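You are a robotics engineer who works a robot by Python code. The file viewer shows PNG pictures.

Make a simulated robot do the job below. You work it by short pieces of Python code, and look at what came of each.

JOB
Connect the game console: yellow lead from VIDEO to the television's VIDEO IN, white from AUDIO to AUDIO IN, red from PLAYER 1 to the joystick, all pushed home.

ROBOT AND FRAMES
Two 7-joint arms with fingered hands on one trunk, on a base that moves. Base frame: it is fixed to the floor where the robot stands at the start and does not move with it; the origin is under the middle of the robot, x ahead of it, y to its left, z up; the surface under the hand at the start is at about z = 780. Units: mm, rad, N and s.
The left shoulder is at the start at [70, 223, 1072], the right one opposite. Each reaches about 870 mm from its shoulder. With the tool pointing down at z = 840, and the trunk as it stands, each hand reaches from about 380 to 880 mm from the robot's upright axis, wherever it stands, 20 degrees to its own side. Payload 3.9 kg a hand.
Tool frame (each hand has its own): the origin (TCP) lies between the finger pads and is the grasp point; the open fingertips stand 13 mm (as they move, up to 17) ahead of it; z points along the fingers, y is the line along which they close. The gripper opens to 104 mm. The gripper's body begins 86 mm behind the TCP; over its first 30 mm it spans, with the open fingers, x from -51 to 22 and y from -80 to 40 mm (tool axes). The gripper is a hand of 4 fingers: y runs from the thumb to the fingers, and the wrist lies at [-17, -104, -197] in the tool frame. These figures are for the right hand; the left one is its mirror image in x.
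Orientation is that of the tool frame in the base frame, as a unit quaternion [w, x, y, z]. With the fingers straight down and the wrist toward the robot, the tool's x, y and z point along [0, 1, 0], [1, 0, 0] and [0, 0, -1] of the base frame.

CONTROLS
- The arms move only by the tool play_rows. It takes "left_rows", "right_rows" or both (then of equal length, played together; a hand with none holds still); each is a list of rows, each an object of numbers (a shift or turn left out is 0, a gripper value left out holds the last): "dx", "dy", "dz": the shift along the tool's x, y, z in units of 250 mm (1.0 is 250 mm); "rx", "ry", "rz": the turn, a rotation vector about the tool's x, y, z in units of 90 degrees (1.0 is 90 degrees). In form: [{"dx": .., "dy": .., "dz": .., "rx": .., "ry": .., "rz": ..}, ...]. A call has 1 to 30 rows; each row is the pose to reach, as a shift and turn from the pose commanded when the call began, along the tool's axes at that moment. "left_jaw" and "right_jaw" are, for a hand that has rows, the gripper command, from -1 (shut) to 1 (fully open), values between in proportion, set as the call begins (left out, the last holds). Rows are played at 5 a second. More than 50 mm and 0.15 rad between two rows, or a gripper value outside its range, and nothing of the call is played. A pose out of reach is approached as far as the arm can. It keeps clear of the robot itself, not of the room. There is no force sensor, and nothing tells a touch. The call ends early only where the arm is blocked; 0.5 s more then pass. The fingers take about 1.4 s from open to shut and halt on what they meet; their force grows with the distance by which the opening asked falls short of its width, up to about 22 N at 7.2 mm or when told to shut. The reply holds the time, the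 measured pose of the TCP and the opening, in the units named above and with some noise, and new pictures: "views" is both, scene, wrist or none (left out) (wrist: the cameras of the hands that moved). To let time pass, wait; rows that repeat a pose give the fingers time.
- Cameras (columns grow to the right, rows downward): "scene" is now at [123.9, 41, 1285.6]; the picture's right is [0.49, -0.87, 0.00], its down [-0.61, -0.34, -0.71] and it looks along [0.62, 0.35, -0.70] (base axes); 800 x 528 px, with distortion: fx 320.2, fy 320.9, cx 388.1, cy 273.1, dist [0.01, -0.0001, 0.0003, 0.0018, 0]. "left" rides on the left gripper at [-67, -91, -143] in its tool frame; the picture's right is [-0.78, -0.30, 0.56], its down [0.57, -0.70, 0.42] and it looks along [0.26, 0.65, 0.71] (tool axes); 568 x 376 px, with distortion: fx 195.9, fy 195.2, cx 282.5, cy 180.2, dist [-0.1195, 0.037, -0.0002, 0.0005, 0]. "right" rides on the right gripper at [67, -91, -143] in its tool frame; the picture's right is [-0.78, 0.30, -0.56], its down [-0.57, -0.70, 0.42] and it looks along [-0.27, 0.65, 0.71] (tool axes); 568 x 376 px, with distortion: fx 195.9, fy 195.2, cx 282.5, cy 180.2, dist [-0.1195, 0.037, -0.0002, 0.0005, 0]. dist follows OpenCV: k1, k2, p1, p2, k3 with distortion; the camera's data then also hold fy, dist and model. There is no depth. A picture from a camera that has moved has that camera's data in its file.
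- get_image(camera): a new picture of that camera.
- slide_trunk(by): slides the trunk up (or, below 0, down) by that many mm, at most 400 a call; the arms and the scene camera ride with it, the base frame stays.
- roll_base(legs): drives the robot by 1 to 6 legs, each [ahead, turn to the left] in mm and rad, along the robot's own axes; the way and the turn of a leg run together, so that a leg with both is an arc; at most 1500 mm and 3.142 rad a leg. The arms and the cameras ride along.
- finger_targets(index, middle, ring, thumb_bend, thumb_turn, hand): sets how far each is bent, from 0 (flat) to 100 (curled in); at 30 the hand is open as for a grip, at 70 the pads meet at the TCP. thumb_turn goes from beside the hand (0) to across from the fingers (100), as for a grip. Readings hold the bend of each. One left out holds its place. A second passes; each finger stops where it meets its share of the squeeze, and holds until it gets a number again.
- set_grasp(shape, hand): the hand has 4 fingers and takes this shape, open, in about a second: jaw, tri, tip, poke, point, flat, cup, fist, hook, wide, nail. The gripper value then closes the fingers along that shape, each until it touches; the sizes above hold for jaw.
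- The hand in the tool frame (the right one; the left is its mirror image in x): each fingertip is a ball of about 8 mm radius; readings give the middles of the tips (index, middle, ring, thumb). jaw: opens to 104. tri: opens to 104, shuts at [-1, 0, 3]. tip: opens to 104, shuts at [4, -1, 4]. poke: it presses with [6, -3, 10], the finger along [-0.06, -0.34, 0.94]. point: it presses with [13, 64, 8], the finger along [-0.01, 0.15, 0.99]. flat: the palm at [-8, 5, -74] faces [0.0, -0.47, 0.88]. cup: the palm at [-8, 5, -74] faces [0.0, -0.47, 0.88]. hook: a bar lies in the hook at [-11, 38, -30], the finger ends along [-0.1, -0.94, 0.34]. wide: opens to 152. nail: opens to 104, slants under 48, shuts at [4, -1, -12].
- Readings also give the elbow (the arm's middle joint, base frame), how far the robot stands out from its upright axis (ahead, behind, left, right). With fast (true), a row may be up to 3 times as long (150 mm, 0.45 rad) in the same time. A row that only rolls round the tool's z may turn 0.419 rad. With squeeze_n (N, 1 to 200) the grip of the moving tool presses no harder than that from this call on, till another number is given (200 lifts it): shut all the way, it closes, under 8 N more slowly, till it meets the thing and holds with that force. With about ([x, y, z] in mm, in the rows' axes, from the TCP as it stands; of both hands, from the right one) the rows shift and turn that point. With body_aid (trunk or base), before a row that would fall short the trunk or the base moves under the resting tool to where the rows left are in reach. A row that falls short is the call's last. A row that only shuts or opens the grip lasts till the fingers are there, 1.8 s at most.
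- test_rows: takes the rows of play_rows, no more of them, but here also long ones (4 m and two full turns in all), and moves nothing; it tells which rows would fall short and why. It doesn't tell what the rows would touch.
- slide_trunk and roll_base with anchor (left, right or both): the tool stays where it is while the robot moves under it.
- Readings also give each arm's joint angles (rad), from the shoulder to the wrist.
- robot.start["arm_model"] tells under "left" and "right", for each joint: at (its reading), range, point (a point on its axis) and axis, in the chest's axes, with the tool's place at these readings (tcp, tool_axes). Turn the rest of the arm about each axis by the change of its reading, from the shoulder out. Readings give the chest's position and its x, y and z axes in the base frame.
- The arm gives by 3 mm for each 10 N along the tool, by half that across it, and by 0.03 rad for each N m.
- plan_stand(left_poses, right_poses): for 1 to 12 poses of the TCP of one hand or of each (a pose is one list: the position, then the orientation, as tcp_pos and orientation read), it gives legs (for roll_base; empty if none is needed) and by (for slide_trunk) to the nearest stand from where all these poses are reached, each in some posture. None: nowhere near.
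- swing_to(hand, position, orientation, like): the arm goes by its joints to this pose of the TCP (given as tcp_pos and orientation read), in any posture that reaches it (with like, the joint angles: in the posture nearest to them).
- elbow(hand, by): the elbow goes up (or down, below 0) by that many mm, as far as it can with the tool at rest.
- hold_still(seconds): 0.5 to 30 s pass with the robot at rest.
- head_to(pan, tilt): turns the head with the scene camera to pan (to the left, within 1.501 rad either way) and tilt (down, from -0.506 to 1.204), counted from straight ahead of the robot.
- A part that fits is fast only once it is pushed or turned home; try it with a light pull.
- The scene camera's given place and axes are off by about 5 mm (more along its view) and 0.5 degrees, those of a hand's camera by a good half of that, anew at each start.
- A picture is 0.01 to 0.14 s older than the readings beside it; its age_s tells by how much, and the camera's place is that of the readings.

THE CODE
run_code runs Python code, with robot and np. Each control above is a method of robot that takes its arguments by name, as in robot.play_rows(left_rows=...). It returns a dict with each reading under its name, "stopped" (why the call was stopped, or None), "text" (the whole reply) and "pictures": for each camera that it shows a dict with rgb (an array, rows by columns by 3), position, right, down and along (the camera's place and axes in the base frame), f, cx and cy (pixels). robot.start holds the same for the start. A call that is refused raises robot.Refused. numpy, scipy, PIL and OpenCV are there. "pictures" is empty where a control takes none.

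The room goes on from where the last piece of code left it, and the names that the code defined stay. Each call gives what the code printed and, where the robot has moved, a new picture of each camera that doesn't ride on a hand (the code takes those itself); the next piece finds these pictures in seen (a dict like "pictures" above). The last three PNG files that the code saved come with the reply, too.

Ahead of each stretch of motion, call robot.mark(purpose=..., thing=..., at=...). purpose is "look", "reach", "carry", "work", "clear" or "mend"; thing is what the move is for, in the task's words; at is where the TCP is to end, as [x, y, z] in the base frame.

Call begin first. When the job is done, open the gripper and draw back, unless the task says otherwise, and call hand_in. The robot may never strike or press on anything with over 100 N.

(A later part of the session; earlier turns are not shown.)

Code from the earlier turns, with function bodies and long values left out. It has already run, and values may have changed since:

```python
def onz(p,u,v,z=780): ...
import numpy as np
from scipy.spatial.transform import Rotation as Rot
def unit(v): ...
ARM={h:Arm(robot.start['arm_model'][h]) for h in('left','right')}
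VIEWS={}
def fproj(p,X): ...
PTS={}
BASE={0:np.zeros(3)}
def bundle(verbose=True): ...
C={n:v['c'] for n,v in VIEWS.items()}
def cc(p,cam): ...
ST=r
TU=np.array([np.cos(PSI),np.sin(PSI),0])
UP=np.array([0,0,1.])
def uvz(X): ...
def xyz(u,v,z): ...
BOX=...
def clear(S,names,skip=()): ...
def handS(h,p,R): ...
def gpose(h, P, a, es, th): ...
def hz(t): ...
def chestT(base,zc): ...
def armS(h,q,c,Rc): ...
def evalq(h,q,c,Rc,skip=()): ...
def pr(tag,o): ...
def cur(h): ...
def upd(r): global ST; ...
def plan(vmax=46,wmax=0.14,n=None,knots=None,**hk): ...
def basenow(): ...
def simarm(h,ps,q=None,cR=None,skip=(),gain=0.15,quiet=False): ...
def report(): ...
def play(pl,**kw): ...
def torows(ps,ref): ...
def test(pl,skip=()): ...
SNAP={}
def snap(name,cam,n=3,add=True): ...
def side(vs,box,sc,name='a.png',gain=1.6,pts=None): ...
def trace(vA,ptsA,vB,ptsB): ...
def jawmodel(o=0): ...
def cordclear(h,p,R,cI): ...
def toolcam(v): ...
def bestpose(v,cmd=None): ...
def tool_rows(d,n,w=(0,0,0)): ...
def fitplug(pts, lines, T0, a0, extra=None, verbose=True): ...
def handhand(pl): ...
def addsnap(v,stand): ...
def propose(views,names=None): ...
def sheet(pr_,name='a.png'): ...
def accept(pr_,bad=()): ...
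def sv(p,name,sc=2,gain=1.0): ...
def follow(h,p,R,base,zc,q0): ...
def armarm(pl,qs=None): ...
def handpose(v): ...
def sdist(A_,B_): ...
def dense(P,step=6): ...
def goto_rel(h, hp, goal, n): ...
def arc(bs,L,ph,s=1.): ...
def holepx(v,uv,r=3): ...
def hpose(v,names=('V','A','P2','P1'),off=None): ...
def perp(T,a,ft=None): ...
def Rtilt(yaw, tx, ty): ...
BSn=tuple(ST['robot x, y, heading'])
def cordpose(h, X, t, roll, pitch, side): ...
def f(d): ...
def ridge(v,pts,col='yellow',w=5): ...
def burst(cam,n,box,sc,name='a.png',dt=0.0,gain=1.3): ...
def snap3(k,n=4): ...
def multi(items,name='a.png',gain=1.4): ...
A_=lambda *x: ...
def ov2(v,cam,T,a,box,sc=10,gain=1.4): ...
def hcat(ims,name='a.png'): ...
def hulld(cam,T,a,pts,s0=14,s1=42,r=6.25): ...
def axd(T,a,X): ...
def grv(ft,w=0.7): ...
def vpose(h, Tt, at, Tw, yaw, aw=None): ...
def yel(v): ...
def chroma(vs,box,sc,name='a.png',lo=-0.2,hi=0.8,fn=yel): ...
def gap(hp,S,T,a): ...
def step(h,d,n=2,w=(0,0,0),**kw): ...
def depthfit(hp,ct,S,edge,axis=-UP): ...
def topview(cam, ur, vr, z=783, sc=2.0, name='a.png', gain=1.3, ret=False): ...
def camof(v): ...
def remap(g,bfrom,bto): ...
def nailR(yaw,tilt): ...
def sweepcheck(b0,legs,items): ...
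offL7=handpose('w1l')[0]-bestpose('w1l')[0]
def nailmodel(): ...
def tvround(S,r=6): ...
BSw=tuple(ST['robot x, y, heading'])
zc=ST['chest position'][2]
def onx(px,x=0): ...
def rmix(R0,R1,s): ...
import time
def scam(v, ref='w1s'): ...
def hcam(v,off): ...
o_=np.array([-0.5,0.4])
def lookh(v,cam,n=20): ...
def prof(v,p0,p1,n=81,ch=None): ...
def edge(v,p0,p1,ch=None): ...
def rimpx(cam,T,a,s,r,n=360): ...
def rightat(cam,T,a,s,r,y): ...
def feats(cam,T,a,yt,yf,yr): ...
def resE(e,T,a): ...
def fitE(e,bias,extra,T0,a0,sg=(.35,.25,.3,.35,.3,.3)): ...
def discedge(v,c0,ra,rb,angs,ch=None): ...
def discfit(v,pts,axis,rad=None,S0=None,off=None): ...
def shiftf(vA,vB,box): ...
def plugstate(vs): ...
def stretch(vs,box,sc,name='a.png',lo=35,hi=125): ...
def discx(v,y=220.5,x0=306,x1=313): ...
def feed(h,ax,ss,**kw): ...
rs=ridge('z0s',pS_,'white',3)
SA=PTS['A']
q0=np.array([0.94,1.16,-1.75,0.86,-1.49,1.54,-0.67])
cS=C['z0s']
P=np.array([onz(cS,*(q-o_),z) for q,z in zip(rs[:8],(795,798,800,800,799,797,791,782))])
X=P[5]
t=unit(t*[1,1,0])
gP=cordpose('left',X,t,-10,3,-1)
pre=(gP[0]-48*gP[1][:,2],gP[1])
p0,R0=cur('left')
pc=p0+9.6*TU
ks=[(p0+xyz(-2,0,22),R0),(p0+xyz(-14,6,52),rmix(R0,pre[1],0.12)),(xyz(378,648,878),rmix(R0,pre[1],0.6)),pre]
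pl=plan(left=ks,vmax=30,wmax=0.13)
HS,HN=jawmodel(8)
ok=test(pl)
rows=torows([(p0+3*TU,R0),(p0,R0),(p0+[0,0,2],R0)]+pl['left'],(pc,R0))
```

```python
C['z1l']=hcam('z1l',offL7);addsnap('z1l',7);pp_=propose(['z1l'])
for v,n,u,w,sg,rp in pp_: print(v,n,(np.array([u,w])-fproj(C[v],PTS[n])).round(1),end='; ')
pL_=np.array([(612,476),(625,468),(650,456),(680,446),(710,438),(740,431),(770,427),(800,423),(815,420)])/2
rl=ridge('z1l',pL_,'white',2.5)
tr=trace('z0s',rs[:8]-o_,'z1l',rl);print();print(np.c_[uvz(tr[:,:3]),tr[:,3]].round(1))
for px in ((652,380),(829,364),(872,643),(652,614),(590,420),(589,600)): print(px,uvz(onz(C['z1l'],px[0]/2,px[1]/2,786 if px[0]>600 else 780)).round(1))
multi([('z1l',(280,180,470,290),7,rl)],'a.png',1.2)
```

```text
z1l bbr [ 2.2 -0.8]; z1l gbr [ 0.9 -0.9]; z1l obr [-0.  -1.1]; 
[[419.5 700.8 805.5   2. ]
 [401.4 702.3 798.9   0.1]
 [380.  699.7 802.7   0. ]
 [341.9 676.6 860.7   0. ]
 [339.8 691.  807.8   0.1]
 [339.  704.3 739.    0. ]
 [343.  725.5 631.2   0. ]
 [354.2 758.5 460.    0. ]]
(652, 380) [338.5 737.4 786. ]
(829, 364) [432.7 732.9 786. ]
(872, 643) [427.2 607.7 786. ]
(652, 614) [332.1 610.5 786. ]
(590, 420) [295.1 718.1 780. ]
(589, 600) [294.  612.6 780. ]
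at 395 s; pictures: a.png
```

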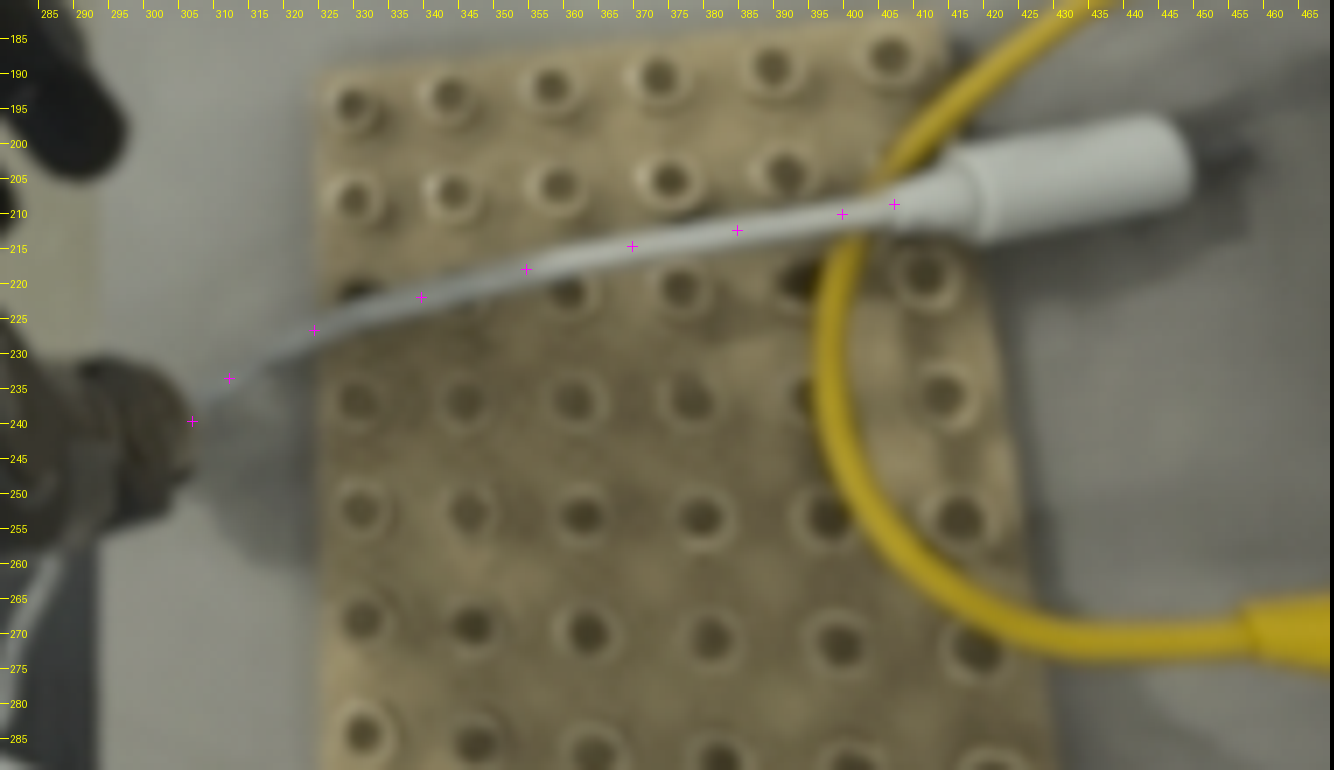

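```python
BOX['plate']=((339,611,700),(427,734,790.5));BOX['plate0']=((335,608,700),(431,737,786.5))
cL=C['z1l']
for z in (790,794,798): print(z,uvz(onz(cL,312.4,233.6,z)).round(1),uvz(onz(cL,324.5,226.7,z)).round(1),uvz(onz(cS,*(rs[5]-o_),z)).round(1),uvz(onz(cS,*(rs[6]-o_),z)).round(1))
X=xyz(318,683,793);t=unit(xyz(0.88,0.47,0.09));gP=cordpose('left',X,t,-8,0,-1);HS,HN=jawmodel(4)
print(clear(handS('left',*gP),HN),clear(handS('left',*gP),HN,('table',)))
bp=bestpose('z1l');hp=(bp[0]+offL7,bp[1]);print(uvz(gP[0]-hp[0]),np.degrees(Rot.from_matrix(hp[1].T@gP[1]).as_rotvec()))
robot.mark(purpose='mend',thing="white lead, its fallen end",at=[float(x) for x in (gP[0]-offL7).round()])
r=goto_rel('left',hp,gP,5);snap('z2l','left',4,add=False);print(uvz(cur('left')[0]+offL7-gP[0]))
tc=toolcam('z2l');multi([('z2l',(255,170,375,270),9,fproj(tc,np.array([[1,0,3.],[-19,0,3],[21,0,3]])))],'a.png',1.5)
```

```text
790 [320.8 686.4 790. ] [335.3 693.4 790. ] [325.4 687.6 790. ] [305.2 675.9 790. ]
794 [322.2 686.  794. ] [336.4 692.9 794. ] [324.4 686.3 794. ] [304.3 674.7 794. ]
798 [323.5 685.6 798. ] [337.5 692.3 798. ] [323.3 685.  798. ] [303.3 673.4 798. ]
(1.8, 'table', 'mid') (3.1, 'plate0', 'thumb')
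[  0.98 -10.53 -52.49] [-2.25 -2.23 -1.11]
[-0.61  0.81  0.62]
at 396 s; pictures: scene, a.png
```

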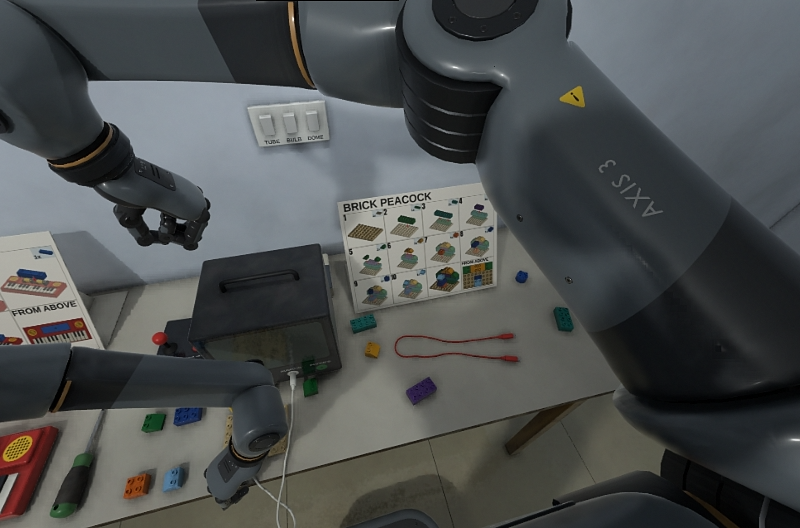

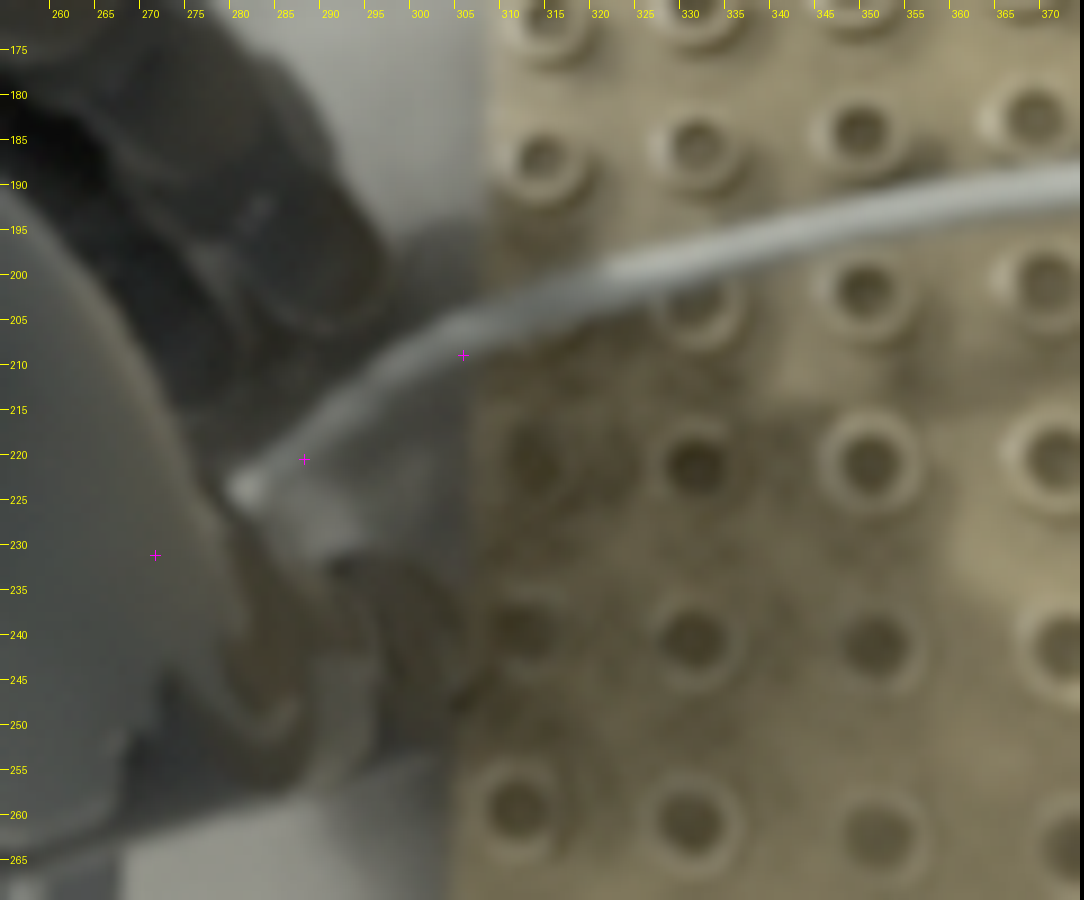

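```python
C['z2l']=hcam('z2l',offL7)
r2=ridge('z2l',[(283,222),(288,217.5),(295,212),(303,207.5),(315,202.5),(330,198),(350,193.5),(370,190)],'white',3.5)
tr=trace('z2l',r2,'z1l',np.vstack([[(300,243),(306,238)],rl[1:]]));bp=bestpose('z2l')
print(np.c_[uvz(tr[:,:3]),tr[:,3],(tr[:,:3]-bp[0]-offL7)@bp[1]].round(1))
```

```text
[[314.5 681.2 794.6   0.1   5.3  -0.3   1.1]
 [320.6 684.3 796.8   0.1  -1.7  -0.7  -0.5]
 [329.6 687.6 802.5   0.1 -11.6  -2.7  -5.2]
 [338.6 690.2 808.4   0.1 -21.2  -5.2 -10. ]
 [349.6 692.8 810.8   0.1 -32.3  -8.2 -11.1]
 [362.  695.  812.4   0.1 -44.4 -12.1 -11.2]
 [376.7 698.2 809.6   0.1 -58.6 -15.6  -6.8]
 [391.  700.2 807.    0.1 -72.  -20.   -2.4]]
at 396 s; pictures: none, as the robot has not moved
```

```python
r=upd(robot.play_rows(left_rows=tool_rows(A_(0,-0.5,-2.6),1)+tool_rows(A_(0,-0.5,-2.6),1)*3,left_jaw=-1,squeeze_n=10));print(r['stopped'],ST['left_fingertips'],ST['left_width'],ST['left_bend'],bp[1].T@(cur('left')[0]-bp[0]))
snap('z3l','left',4,add=False);side(['z2l','z3l'],(260,180,340,255),9,'a.png',1.7)
```

```text
None [[-7.1, 4.2, 4.8], [10.7, 5.6, 4.7], [29.7, 3.7, 0.9], [0.1, -9.6, 4.0]] 0.3 [68.0, 70.0, 71.0, 70.0, 100.0] [ 1.13 -0.45 -1.77]
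at 398 s; pictures: scene, a.png
```

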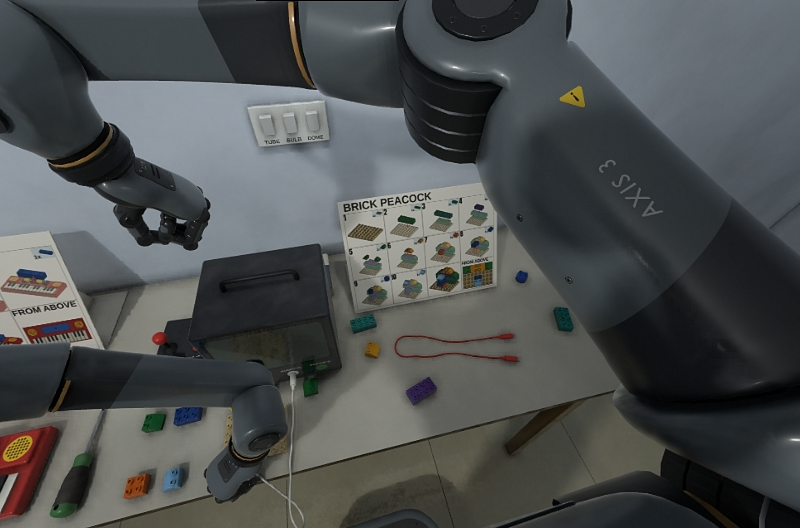

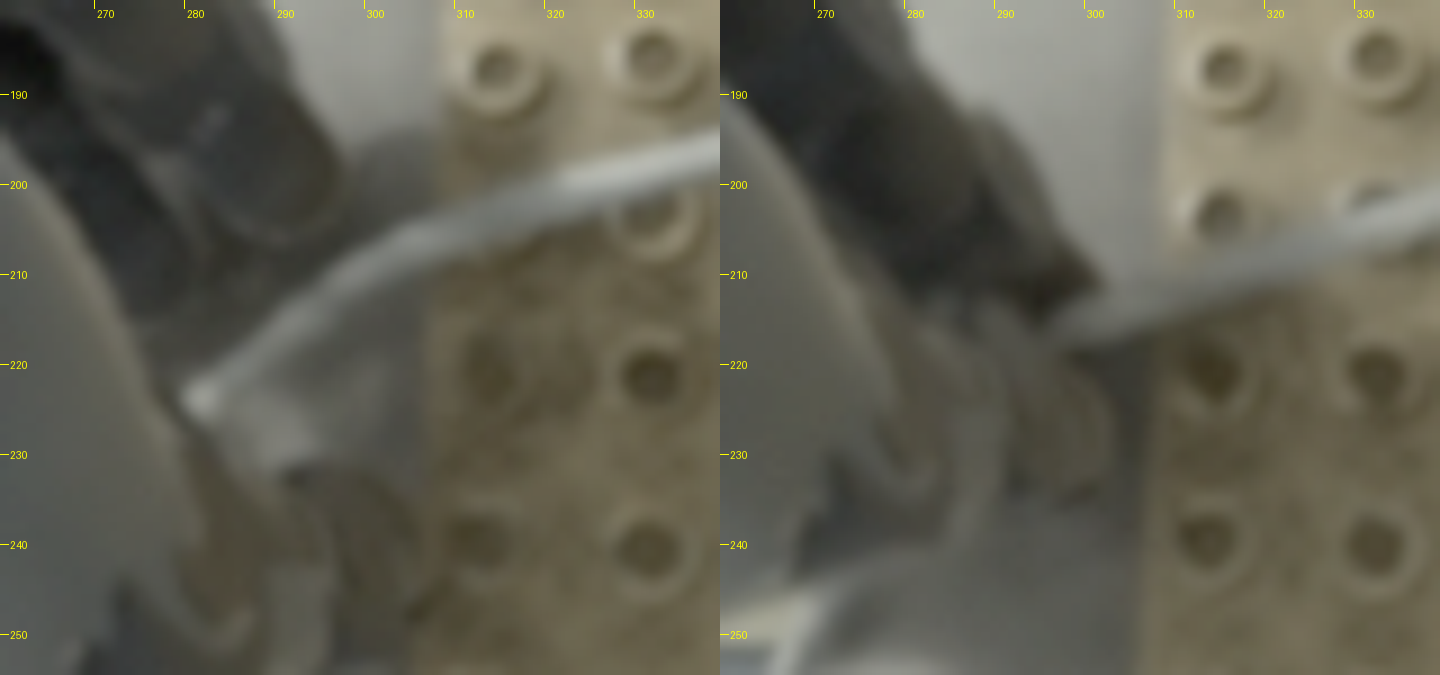

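```python
HS,HN=jawmodel(0);p0,R0=cur('left')
gH=cordpose('left',xyz(452,828,1036),hz(np.radians(12)),-25,12,-1)
ks=[(p0+xyz(5,2,28),R0),(xyz(348,694,872),rmix(R0,gH[1],0.2)),(xyz(388,712,945),rmix(R0,gH[1],0.5)),(xyz(415,765,1005),rmix(R0,gH[1],0.8)),gH]
pl=plan(left=ks,vmax=26);ok=test(pl);armarm(pl)
qL=simarm('left',pl['left'],quiet=True);qR=np.array(ST['right_joint angles']);gR=cur('right')
def simboth(legs,bs,g,q,z=1312.6):
    q=dict(q);w={h:[1e9,1e9,9] for h in g};aa=1e9
    for L_,ph in legs:
        for s in np.linspace(0,1,11)[1:]:
            b=arc(bs,L_,ph,s);cR=chestT(b,z);S={}
            for h in g:
                A=ARM[h];qq,ok=A.ik(cR[1].T@(g[h][0]-cR[0]),cR[1].T@g[h][1],q[h],30);q[h]=qq
                if not ok: print('ik fail',h,L_,ph,s)
                e=evalq(h,qq,*cR);w[h]=[min(w[h][0],e['arm'][0]),min(w[h][1],e['self']),min(w[h][2],e['marg'])];S[h]=np.vstack([armS(h,qq,*cR)[0][3:],handS(h,*g[h])])
            if len(g)==2: aa=min(aa,sdist(S['left'],S['right']))
        bs=b
    print(np.round(bs,3),w,'arm-arm',round(aa),{h:q[h].round(2) for h in q});return bs,q
b,qq=simboth([(0,0.54),(130,0.5)],BSw,dict(left=gH,right=gR),dict(left=qL,right=qR))
for yaw in (0,15,30):
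    g=gpose('right',xyz(484,835,918),-UP,hz(np.radians(yaw)),np.radians(57));print(yaw,clear(handS('right',*g),HN),round(sdist(handS('right',*g),handS('left',*gH))),end='');pr('',follow('right',*g,BSn,zc,[1.3,1.1,-1.8,1.3,-1.3,1.3,-1.0])[:1])
```

```text
left 17 rows hand (9.8, 'plate', 'thumb', 0) arm (102.6, 'TV', 'fore', 2) marg (0.38, 4, 10) self 151.7 q [ 1.64  1.74 -1.95  2.01 -1.72  1.15 -0.67] elbow [  65.  969. 1411.]
['every row is in reach']
arm-arm (51, 9)
ik fail right 130 0.5 1.0
[ 44.17 564.49   1.14] {'left': [214.6, 112.9, 0.54], 'right': [283.3, 97.5, 0.03]} arm-arm 98 {'left': array([ 1.79,  0.27, -1.65,  1.49, -1.61,  1.22, -0.72]), 'right': array([ 2.25,  2.28, -1.93,  2.48, -1.43,  1.98, -0.19])}
0 (67.0, 'TV', 'index') 29 (146.4, 'TV', 'fore') 180.0 0.44 6 [ 1.37  0.91 -2.07  1.2  -0.79  1.56 -0.47] [ 522.  715. 1309.]
15 (68.5, 'TV', 'ring') 28 (163.1, 'TV', 'fore') 170.9 0.4 3 [ 1.45  0.81 -2.16  1.18 -0.86  1.59 -0.63] [ 502.  742. 1319.]
30 (69.4, 'TV', 'ring') 25 (171.2, 'TV', 'fore') 165.6 0.37 6 [ 1.47  0.75 -2.13  1.18 -1.02  1.63 -0.75] [ 490.  756. 1318.]
at 398 s; pictures: scene
```

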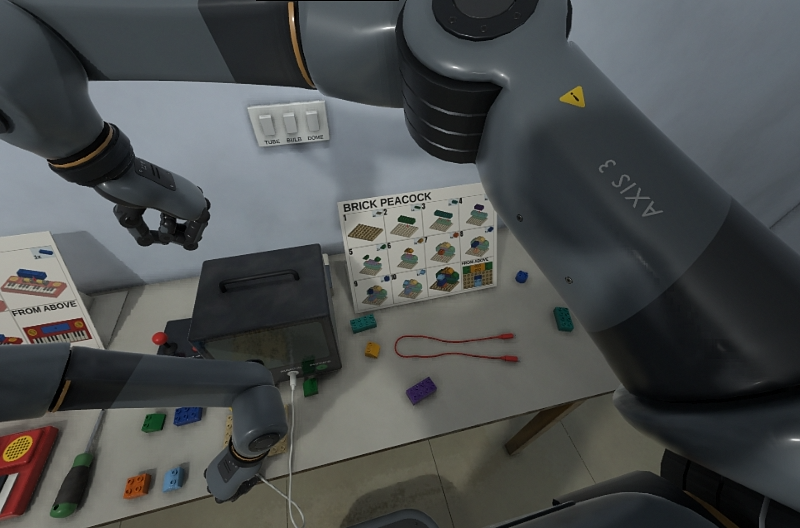

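```python
gG=gpose('right',xyz(484,835,918),-UP,hz(np.radians(15)),np.radians(57));print(np.round(uvz(gG[1].T),2))
c,Rc=basenow()
for (u,v,z) in ((580,690,1190),(600,680,1160),(570,720,1170),(560,700,1140)):
    for Rr in ((285,0,-20),(285,10,-15),(295,0,-15)):
        g=(xyz(u,v,z),Rtilt(*Rr));q,ok=ARM['right'].ik(Rc.T@(g[0]-c),Rc.T@g[1],qR,60)
        if not ok: print(u,v,z,Rr,'no');continue
        print(u,v,z,Rr,q.round(2),end=' ');simboth([(0,0.54),(130,0.5)],BSw,dict(left=gH,right=g),dict(left=qL,right=q))
```

```text
[[ 0.81  0.22 -0.54]
 [ 0.26 -0.97  0.  ]
 [-0.53 -0.14 -0.84]]
580 690 1190 (285, 0, -20) no
580 690 1190 (285, 10, -15) no
580 690 1190 (295, 0, -15) no
600 680 1160 (285, 0, -20) no
600 680 1160 (285, 10, -15) no
600 680 1160 (295, 0, -15) no
570 720 1170 (285, 0, -20) no
570 720 1170 (285, 10, -15) no
570 720 1170 (295, 0, -15) no
560 700 1140 (285, 0, -20) no
560 700 1140 (285, 10, -15) no
560 700 1140 (295, 0, -15) no
at 398 s; pictures: none, as the robot has not moved
```

```python
b1,q1_=simboth([(0,0.62)],BSw,dict(left=gH,right=gR),dict(left=qL,right=qR))
cR1=chestT(b1,zc)
for legs2 in ([(130,0.42)],[(133,0.41)]): print(arc(b1,*legs2[0]))
for (u,v,z) in ((580,760,1130),(590,740,1150),(570,780,1110),(600,720,1170)):
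    for s in (0.5,0.8):
        g=(xyz(u,v,z),rmix(gR[1],gG[1],s));q,ok=ARM['right'].ik(cR1[1].T@(g[0]-cR1[0]),cR1[1].T@g[1],q1_['right'],60)
        if not ok: print(u,v,z,s,'no');continue
        print(u,v,z,s,q.round(2),clear(handS('right',*g),HN),end=' ');simboth([(130,0.42)],b1,dict(left=gH,right=g),dict(left=q1_['left'],right=q))
```

```text
[-36.4  464.2    0.72] {'left': [214.6, 153.8, 0.55], 'right': [354.1, 98.4, 0.36]} arm-arm 98 {'left': array([ 1.68,  0.74, -1.75,  1.45, -1.58,  1.18, -0.84]), 'right': array([ 1.91,  1.18, -1.67,  1.72, -1.34,  1.65, -0.35])}
(np.float64(40.33404415877643), np.float64(567.9540969939271), np.float64(1.144))
(np.float64(42.66200472545416), np.float64(569.9912581899459), np.float64(1.134))
580 760 1130 0.5 [ 1.71  0.42 -1.81  0.47 -1.25  1.92 -0.98] (99.1, 'handle', 'mid') [ 40.33 567.95   1.14] {'left': [214.6, 111.6, 0.66], 'right': [226.3, 141.2, 0.12]} arm-arm 56 {'left': array([ 1.8 ,  0.26, -1.65,  1.48, -1.61,  1.22, -0.71]), 'right': array([ 1.72,  1.65, -1.84,  1.81, -1.28,  1.79, -0.46])}
580 760 1130 0.8 no
590 740 1150 0.5 [ 1.74  0.52 -1.8   0.58 -1.25  1.93 -0.98] (103.8, 'handle', 'index') [ 40.33 567.95   1.14] {'left': [214.6, 111.6, 0.66], 'right': [223.0, 145.5, 0.1]} arm-arm 80 {'left': array([ 1.8 ,  0.26, -1.65,  1.48, -1.61,  1.22, -0.71]), 'right': array([ 1.76,  1.73, -1.85,  1.83, -1.29,  1.85, -0.51])}
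590 740 1150 0.8 no
570 780 1110 0.5 [ 1.67  0.29 -1.82  0.31 -1.24  1.92 -1.02] (89.7, 'TV', 'index') [ 40.33 567.95   1.14] {'left': [214.6, 111.6, 0.66], 'right': [222.0, 136.0, 0.13]} arm-arm 35 {'left': array([ 1.8 ,  0.26, -1.65,  1.48, -1.61,  1.22, -0.71]), 'right': array([ 1.67,  1.56, -1.84,  1.78, -1.26,  1.74, -0.42])}
570 780 1110 0.8 no
600 720 1170 0.5 [ 1.76  0.6  -1.8   0.65 -1.26  1.95 -0.99] (115.0, 'handle', 'index') [ 40.33 567.95   1.14] {'left': [214.6, 111.6, 0.66], 'right': [213.0, 149.0, 0.08]} arm-arm 102 {'left': array([ 1.8 ,  0.26, -1.65,  1.48, -1.61,  1.22, -0.71]), 'right': array([ 1.8 ,  1.81, -1.85,  1.85, -1.31,  1.91, -0.56])}
600 720 1170 0.8 no
at 398 s; pictures: none, as the robot has not moved
```

```python
robot.mark(purpose='mend',thing="white lead, its fallen end",at=[float(x) for x in gH[0].round()])
r=play(pl);report();print(ST['left_fingertips'])
snap3('z4',2);sv(SNAP['z4l']['p'],'a.png',2,1.2);sv(SNAP['z4r']['p'],'b.png',2,1.2)
```

```text
left err [-4.83  0.91  0.35] mrad [ 7.28 -4.28  6.02]
["left joints allow a turn about the tool's z of: [2.443, -4.014]"]
left [ 382.1  862.6 1039.2] w 0.3 q [ 1.62  1.76 -1.92  2.02 -1.74  1.16 -0.66] elbow [57.3, 969.1, 1411.5] arm (217.0, 'TV', 'fore') hand (91.8, 'TV', 'thumb')
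right [ 452.2  700.4 1212.8] w 0.0 q [ 2.02  0.25 -1.55  1.02 -1.3   1.62 -0.69] elbow [321.6, 368.2, 1447.4] arm (355.3, 'handle', 'fore') hand (161.9, 'handle', 'index')
t 401.9 chest [-37.8, 466.9, 1312.6] [-36.4, 464.2, 0.104]
[[-7.6, 3.0, 4.4], [10.9, 5.4, 5.4], [28.9, 0.5, -0.4], [0.5, -6.9, 3.7]]
at 402 s; pictures: scene, a.png, b.png
```

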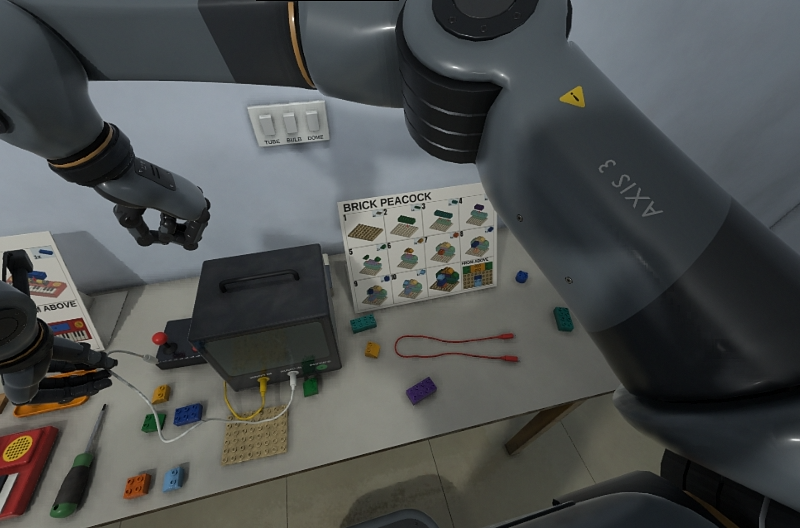

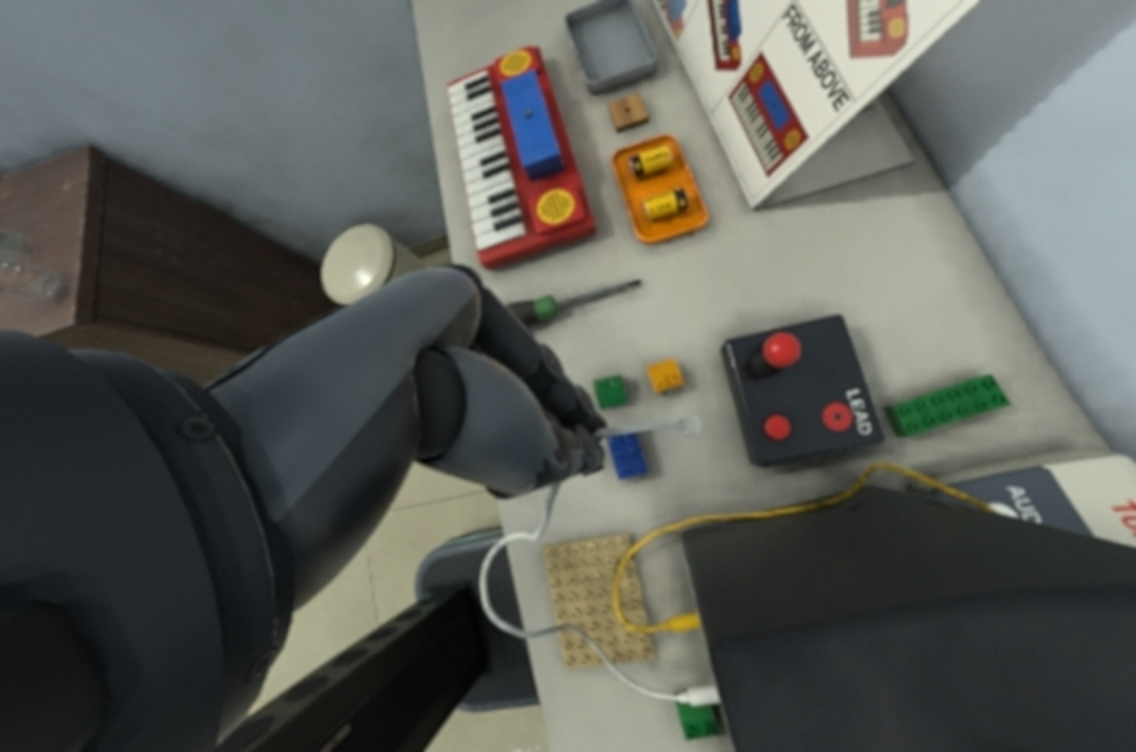

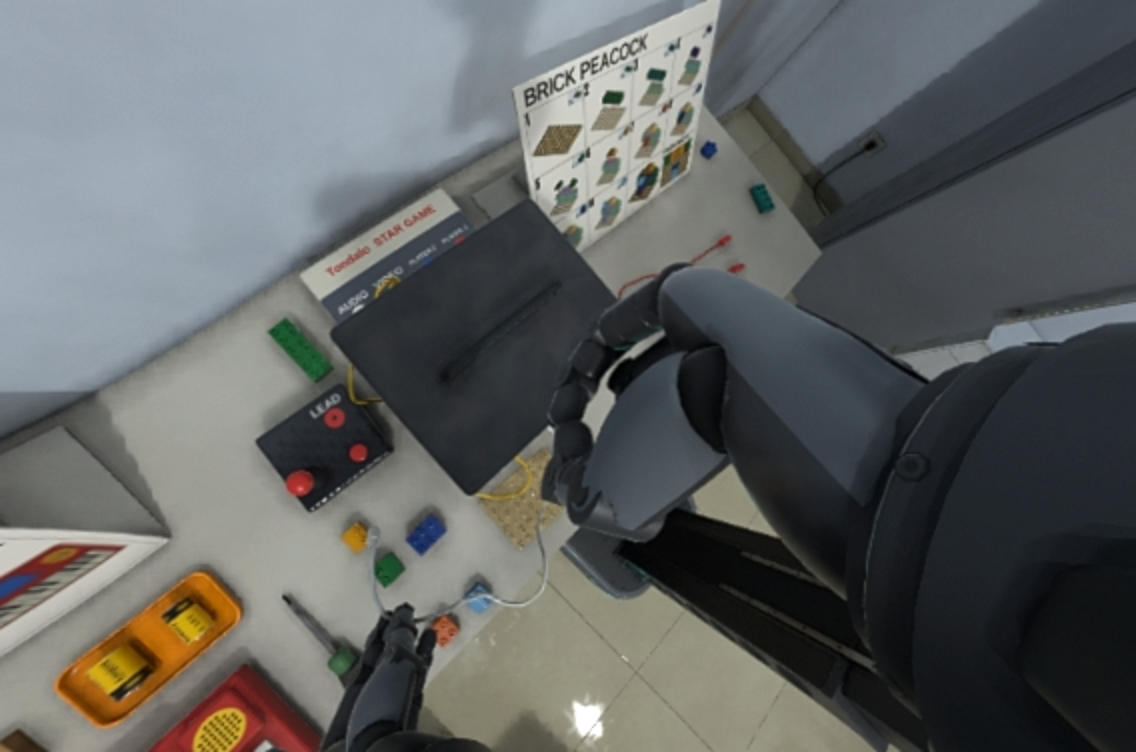

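```python
robot.mark(purpose='carry',thing="white lead to the console's AUDIO",at=[float(x) for x in cur('left')[0].round()])
r=upd(robot.roll_base(legs=[[0,0.62]],anchor='both'));print(r['stopped']);report()
if not r['stopped']:
    r=upd(robot.set_grasp(shape='jaw',hand='right'))
    gI=(xyz(588,728,1140),rmix(cur('right')[1],gG[1],0.38));HS,HN=jawmodel(20)
    pl=plan(right=[gI],vmax=34);ok=test(pl);armarm(pl)
    bs=tuple(ST['robot x, y, heading']);simboth([(130,0.42)],bs,dict(left=cur('left'),right=gI),dict(left=np.array(ST['left_joint angles']),right=simarm('right',pl['right'],quiet=True)))
```

```text
None
left [ 381.5  865.3 1040.3] w 0.3 q [ 1.67  0.74 -1.75  1.46 -1.59  1.18 -0.82] elbow [28.1, 932.4, 1385.9] arm (218.2, 'TV', 'fore') hand (94.8, 'TV', 'thumb')
right [ 451.3  704.  1214. ] w 0.0 q [ 1.92  1.2  -1.68  1.73 -1.33  1.64 -0.35] elbow [435.0, 361.6, 1463.8] arm (355.3, 'handle', 'fore') hand (163.2, 'handle', 'index')
t 408.6 chest [-39.2, 467.0, 1313.3] [-38.2, 466.5, 0.729]
right 5 rows hand (77.8, 'handle', 'index', 4) arm (238.7, 'wall', 'fore', 4) marg (0.21, 6, 4) self 147.7 q [ 1.74  0.71 -1.77  0.88 -1.27  1.79 -0.82] elbow [ 424.  496. 1401.]
['every row is in reach']
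arm-arm (80, 1)
[ 38.01 570.64   1.15] {'left': [218.3, 112.0, 0.66], 'right': [238.7, 156.4, 0.23]} arm-arm 82 {'left': array([ 1.8 ,  0.26, -1.64,  1.49, -1.62,  1.23, -0.7 ]), 'right': array([ 1.77,  1.85, -1.85,  1.95, -1.36,  1.77, -0.47])}
at 410 s; pictures: scene
```

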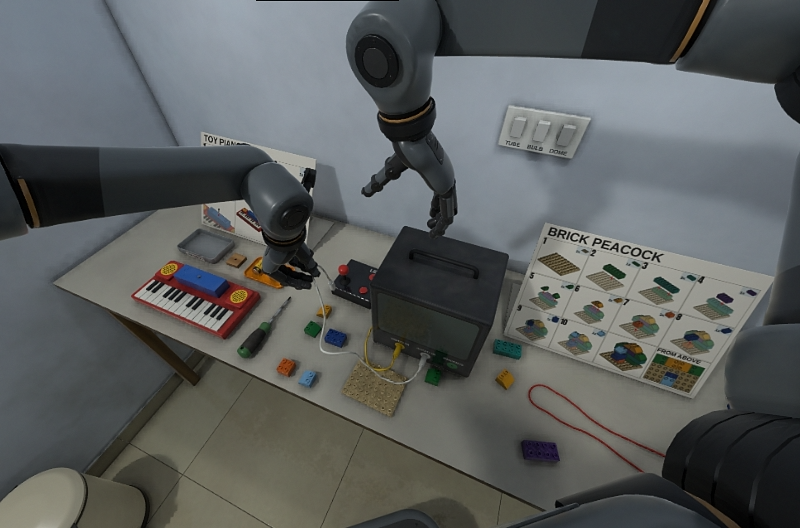

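```python
robot.mark(purpose='reach',thing="white lead, console plug",at=[float(x) for x in gI[0].round()])
r=play(pl,right_jaw=-0.42)
if not r['stopped']:
    r=upd(robot.roll_base(legs=[[131,0.412]],anchor='both'));print(r['stopped']);report()
    snap3('a0',6)
    for v in ['a0s','a0l','a0r']: addsnap(v,8)
    pp_=propose(['a0s','a0l','a0r']);sheet(pp_,'c.png')
    for v,n,u,w,sg,rp in pp_: print(v,n,(np.array([u,w])-fproj(cc(VIEWS[v]['p'],VIEWS[v]['cam']),PTS[n])).round(1),end='; ')
    sv(SNAP['a0l']['p'],'a.png',2,1.2);sv(SNAP['a0r']['p'],'b.png',2,1.2)
```

```text
right err [-0.46  1.23 -0.2 ] mrad [0.33 3.04 0.4 ]
["right joints allow a turn about the tool's z of: [0.524, -2.269]"]
None
left [ 381.8  856.8 1039.7] w 0.3 q [ 1.78  0.27 -1.63  1.5  -1.63  1.24 -0.7 ] elbow [47.4, 970.5, 1379.1] arm (215.3, 'TV', 'fore') hand (73.0, 'TV', 'thumb')
right [ 529.7  761.7 1140.9] w 31.6 q [ 1.72  1.84 -1.8   1.96 -1.36  1.77 -0.47] elbow [536.6, 476.2, 1417.7] arm (240.3, 'wall', 'fore') hand (76.1, 'handle', 'index')
t 415.8 chest [36.1, 566.3, 1311.8] [38.6, 565.5, 1.131]
a0s J [0.5 0.6]; a0s knob [0.2 0.7]; a0s ybr [0.5 0.5]; a0s bbr [-2.7 -2. ]; a0s gbr [0.4 0.8]; a0s obr [0.6 1.2]; a0l J [-0.1  0.2]; a0l knob [-0.4  0. ]; a0l ybr [-0.4  0.1]; a0l bbr [0.7 2.8]; a0l gbr [-0.2  0.2]; a0r P1 [0.1 0. ]; a0r P2 [0.2 0.1]; a0r V [-0.2  0.8]; a0r A [0.3 0.1]; a0r J [ 0.4 -0. ]; a0r knob [0.2 0.4]; a0r ybr [0.7 1. ]; a0r bbr [ 1.2 -1.1]; a0r gbr [0.6 0.2]; a0r obr [ 0.5 -0.4];
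at 416 s; pictures: scene, c.png, a.png, b.png
```

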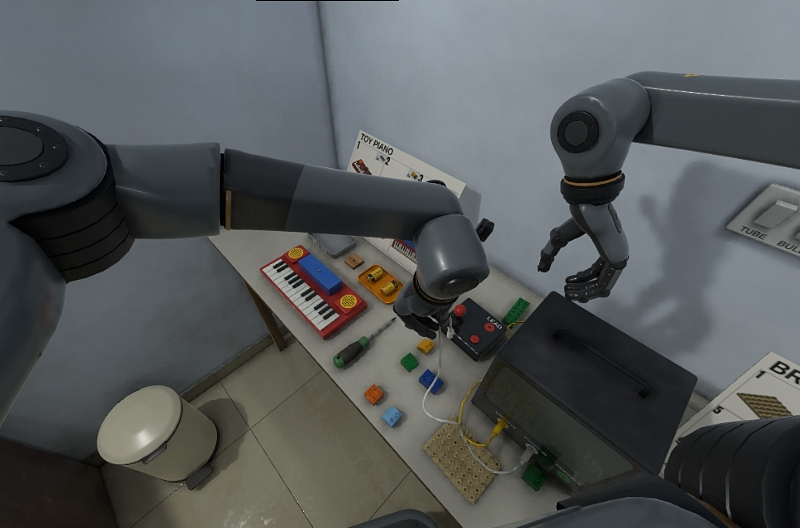

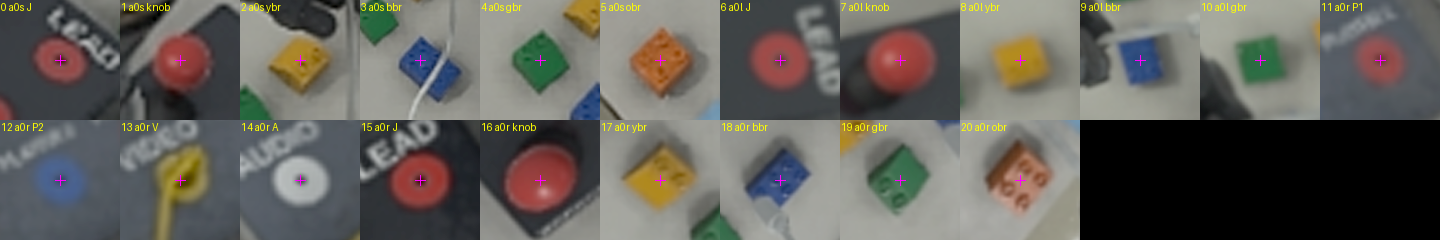

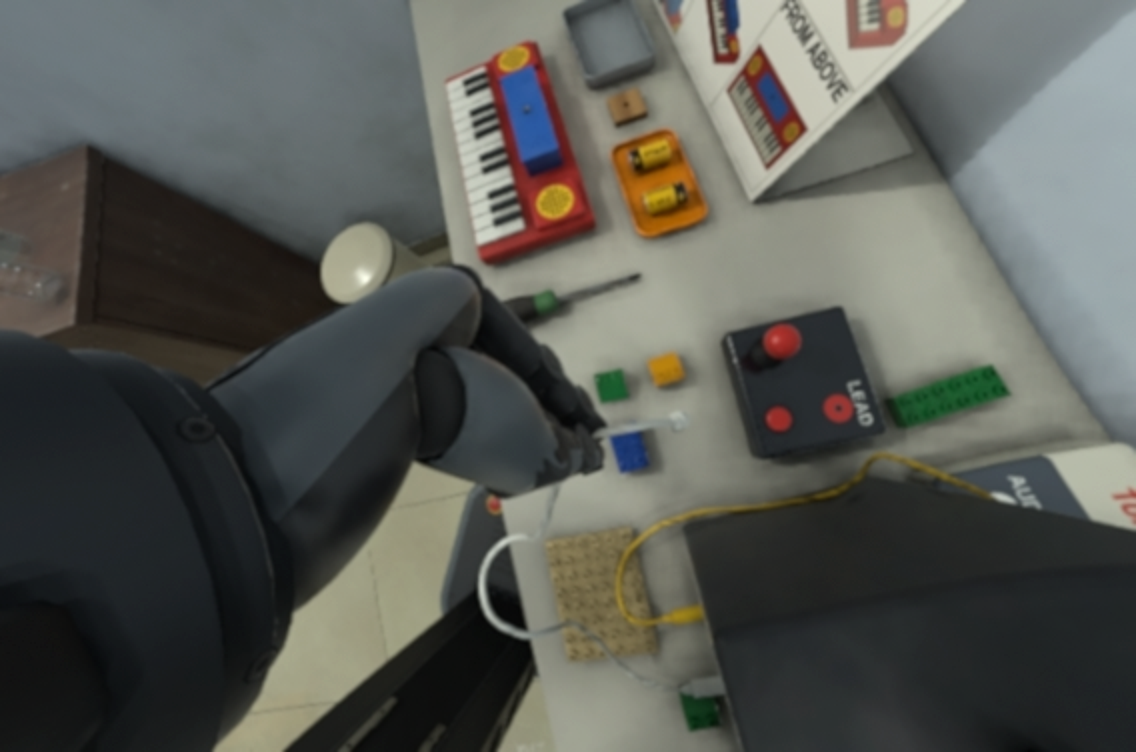

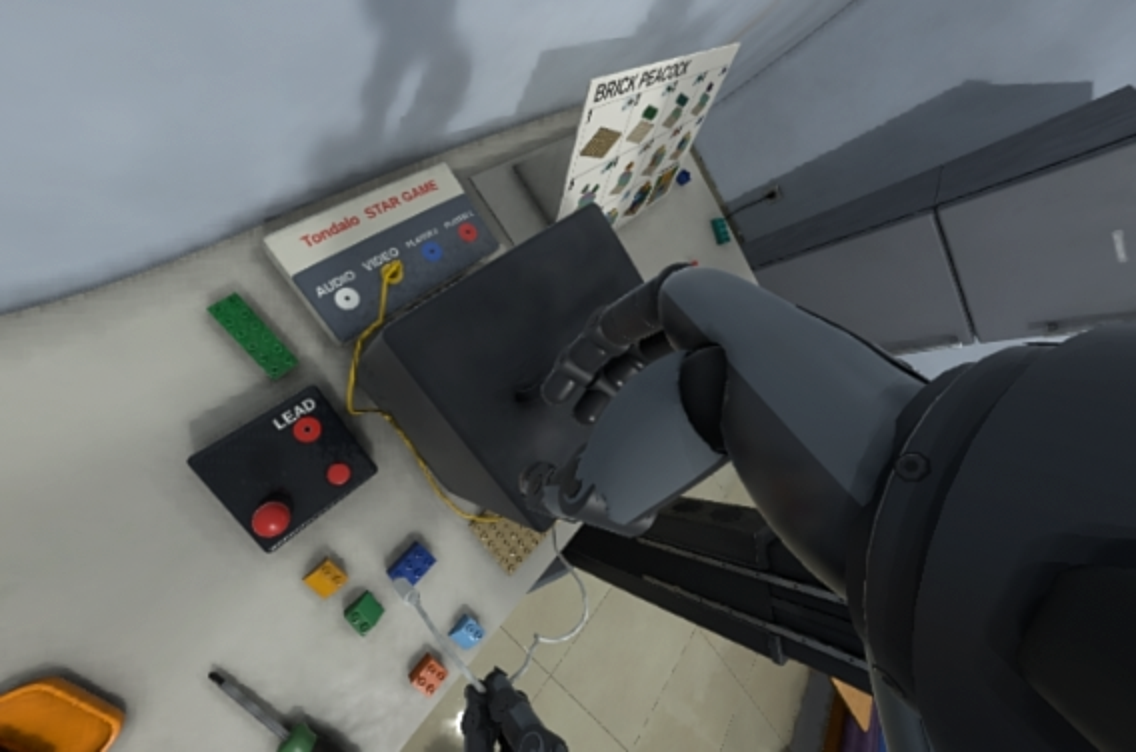

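```python
accept(pp_,bad=(3,9,13,18));t0=time.time();bundle(False);print(time.time()-t0,BASE[8],{k:uvz(PTS[k]).round(1) for k in('A','P1','J','AIN')})
offR8=handpose('a0r')[0]-bestpose('a0r')[0];offL8=handpose('a0l')[0]-bestpose('a0l')[0];print(offR8,offL8)
snap3('a1',8)
multi([('a1l',(320,190,360,230),12,None),('a1r',(180,272,225,317),11,None),('a1s',(432,312,468,348),14,None)],'a.png',1.1)
```

```text
49.81536316871643 [-1.17  2.   -2.44] {'A': array([745.6, 683.6, 822. ]), 'P1': array([745.6, 503.1, 821.9]), 'J': array([652.6, 798.3, 820. ]), 'AIN': array([481.1, 585.6, 817.7])}
[ 0.72  0.59 -0.24] [ 0.88  0.89 -0.04]
at 416 s; pictures: a.png
```

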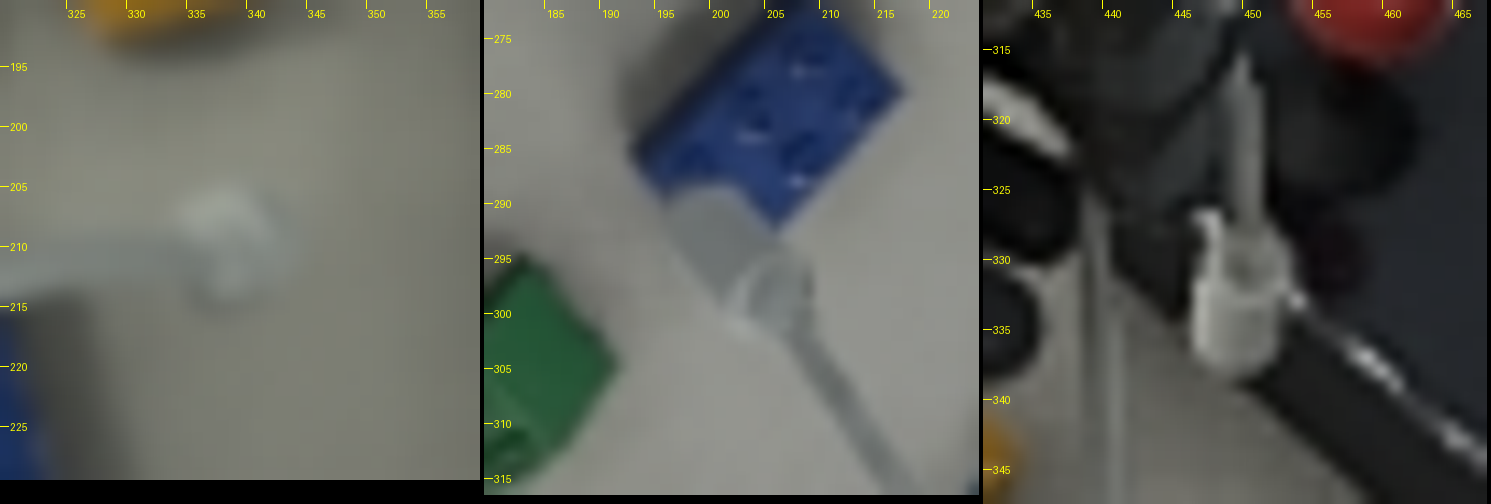

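```python
BSn=tuple(ST['robot x, y, heading']);zc=ST['chest position'][2]
cL,cR_,cS=VIEWS['a0l']['c'],VIEWS['a0r']['c'],VIEWS['a0s']['c']
T_,a_=fitplug([(cL,42,(338,209.8),.7),(cL,14,(338,209.5),1.0),(cR_,14,(199.8,291.5),.7),(cR_,42,(205.3,298.5),.7),(cS,14,(449.1,335.8),.5),(cS,42,(449.8,330.3),.6)],[],xyz(484,830,890),-UP)
print(uvz(T_),uvz(a_),uvz(cur('left')[0]))
hcat([ov2('a1l',cL,T_,a_,(320,190,360,230),11,1.1),ov2('a1r',cR_,T_,a_,(182,275,222,315),11,1.1),ov2('a1s',cS,T_,a_,(430,310,470,350),11,1.1)])
HS,HN=jawmodel(10)
Pc=cur('left')[0]+offL8;top=T_-53*a_
cordH=dense([T_,top,top-35*a_,(top-60*a_+Pc)/2+[0,0,14],Pc],4)
for yaw in (0,15,30):
  for th in (55,60):
    g=gpose('right',T_-30*a_,a_,hz(np.radians(yaw)),np.radians(th));print(yaw,th,clear(handS('right',*g),HN),round(sdist(handS('right',*g),handS('left',*cur('left')))),cordclear('right',*g,cordH),end='');pr('',follow('right',*g,BSn,zc,[1.3,1.1,-1.8,1.3,-1.3,1.3,-1.0])[:1])
```

```text
tip [437.82 861.19 909.62] a [ 0.12  0.03 -0.99] res [-0.3  0.6  1.1  0.5 -0.   0.2 -0.5  0.2 -0.7  0.2  0.1 -0.4] sd [1.17 1.06 1.24 1.94 1.94]
[502.76 824.96 909.62] [ 0.12  0.02 -0.99] [ 446.58  824.89 1039.7 ]
0 55 (51.9, 'TV', 'mid') 33 17.9 (158.7, 'TV', 'fore') 183.9 0.46 6 [ 1.44  0.99 -2.08  1.3  -0.86  1.55 -0.4 ] [ 528.  696. 1333.]
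0 60 (51.9, 'TV', 'mid') 25 11.0 (164.3, 'TV', 'fore') 183.1 0.48 3 [ 1.47  0.99 -2.09  1.35 -0.91  1.51 -0.31] [ 527.  698. 1341.]
15 55 (53.7, 'TV', 'ring') 37 18.2 (172.4, 'TV', 'fore') 175.3 0.39 6 [ 1.49  0.88 -2.11  1.26 -0.96  1.61 -0.54] [ 511.  723. 1335.]
15 60 (52.7, 'TV', 'ring') 30 11.4 (175.6, 'TV', 'fore') 175.1 0.44 6 [ 1.52  0.89 -2.12  1.32 -1.01  1.57 -0.45] [ 511.  722. 1344.]
30 55 (55.4, 'TV', 'ring') 34 17.9 (182.3, 'TV', 'fore') 167.4 0.36 6 [ 1.53  0.8  -2.15  1.26 -1.07  1.65 -0.68] [ 494.  744. 1339.]
30 60 (53.4, 'TV', 'ring') 23 11.5 (183.2, 'TV', 'fore') 167.7 0.41 6 [ 1.56  0.81 -2.15  1.33 -1.12  1.6  -0.58] [ 495.  742. 1349.]
at 416 s; pictures: a.png
```

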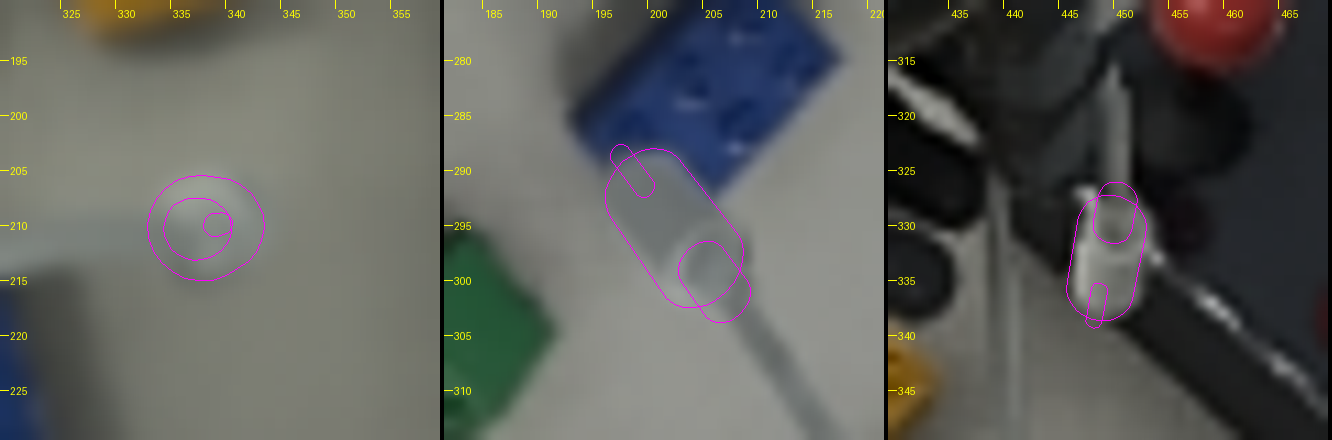

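```python
g=gpose('right',T_-30*a_-offR8,a_,hz(np.radians(15)),np.radians(60));pre=(g[0]-22*g[1][:,2]+14*g[1][:,0],g[1]);p0,R0=cur('right')
ks=[(xyz(588,790,1085),rmix(R0,g[1],0.55)),(pre[0]+xyz(30,2,45),rmix(R0,g[1],0.95)),pre]
pl=plan(right=ks,vmax=32,wmax=0.11);ok=test(pl);handhand(pl);armarm(pl);print([cordclear('right',*x,cordH) for x in pl['right']])
if ok:
    robot.mark(purpose='reach',thing='white lead, console plug',at=[float(x) for x in g[0].round()])
    play(pl);snap3('a2',6);cL=hcam('a2l',offL8);cR_=hcam('a2r',offR8);cS=scam('a2s','a0s')
    u,v=fproj(cR_,T_-26*a_).round().astype(int)
    hcat([ov2('a2l',cL,T_,a_,(320,190,360,230),12,1.1),ov2('a2r',cR_,T_,a_,(u-30,v-30,u+30,v+30),8,1.1),ov2('a2s',cS,T_,a_,(430,310,470,350),12,1.1)])
```

```text
right 11 rows hand (57.9, 'TV', 'ring', 10) arm (176.7, 'TV', 'fore', 10) marg (0.21, 6, 3) self 182.6 q [ 1.4   0.97 -1.89  1.27 -1.16  1.71 -0.46] elbow [ 522.  703. 1324.]
['every row is in reach']
hand-hand (48, 10) tcp dist 108 196
arm-arm (7, 10)
[np.float64(230.5), np.float64(212.2), np.float64(190.1), np.float64(170.1), np.float64(148.9), np.float64(123.6), np.float64(97.7), np.float64(74.0), np.float64(54.1), np.float64(40.6), np.float64(34.6)]
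right err [ 0.73 -2.4  -1.15] mrad [ 0.75  2.14 -1.77]
["right joints allow a turn about the tool's z of: [3.665, -2.269]"]
at 419 s; pictures: scene, a.png
```

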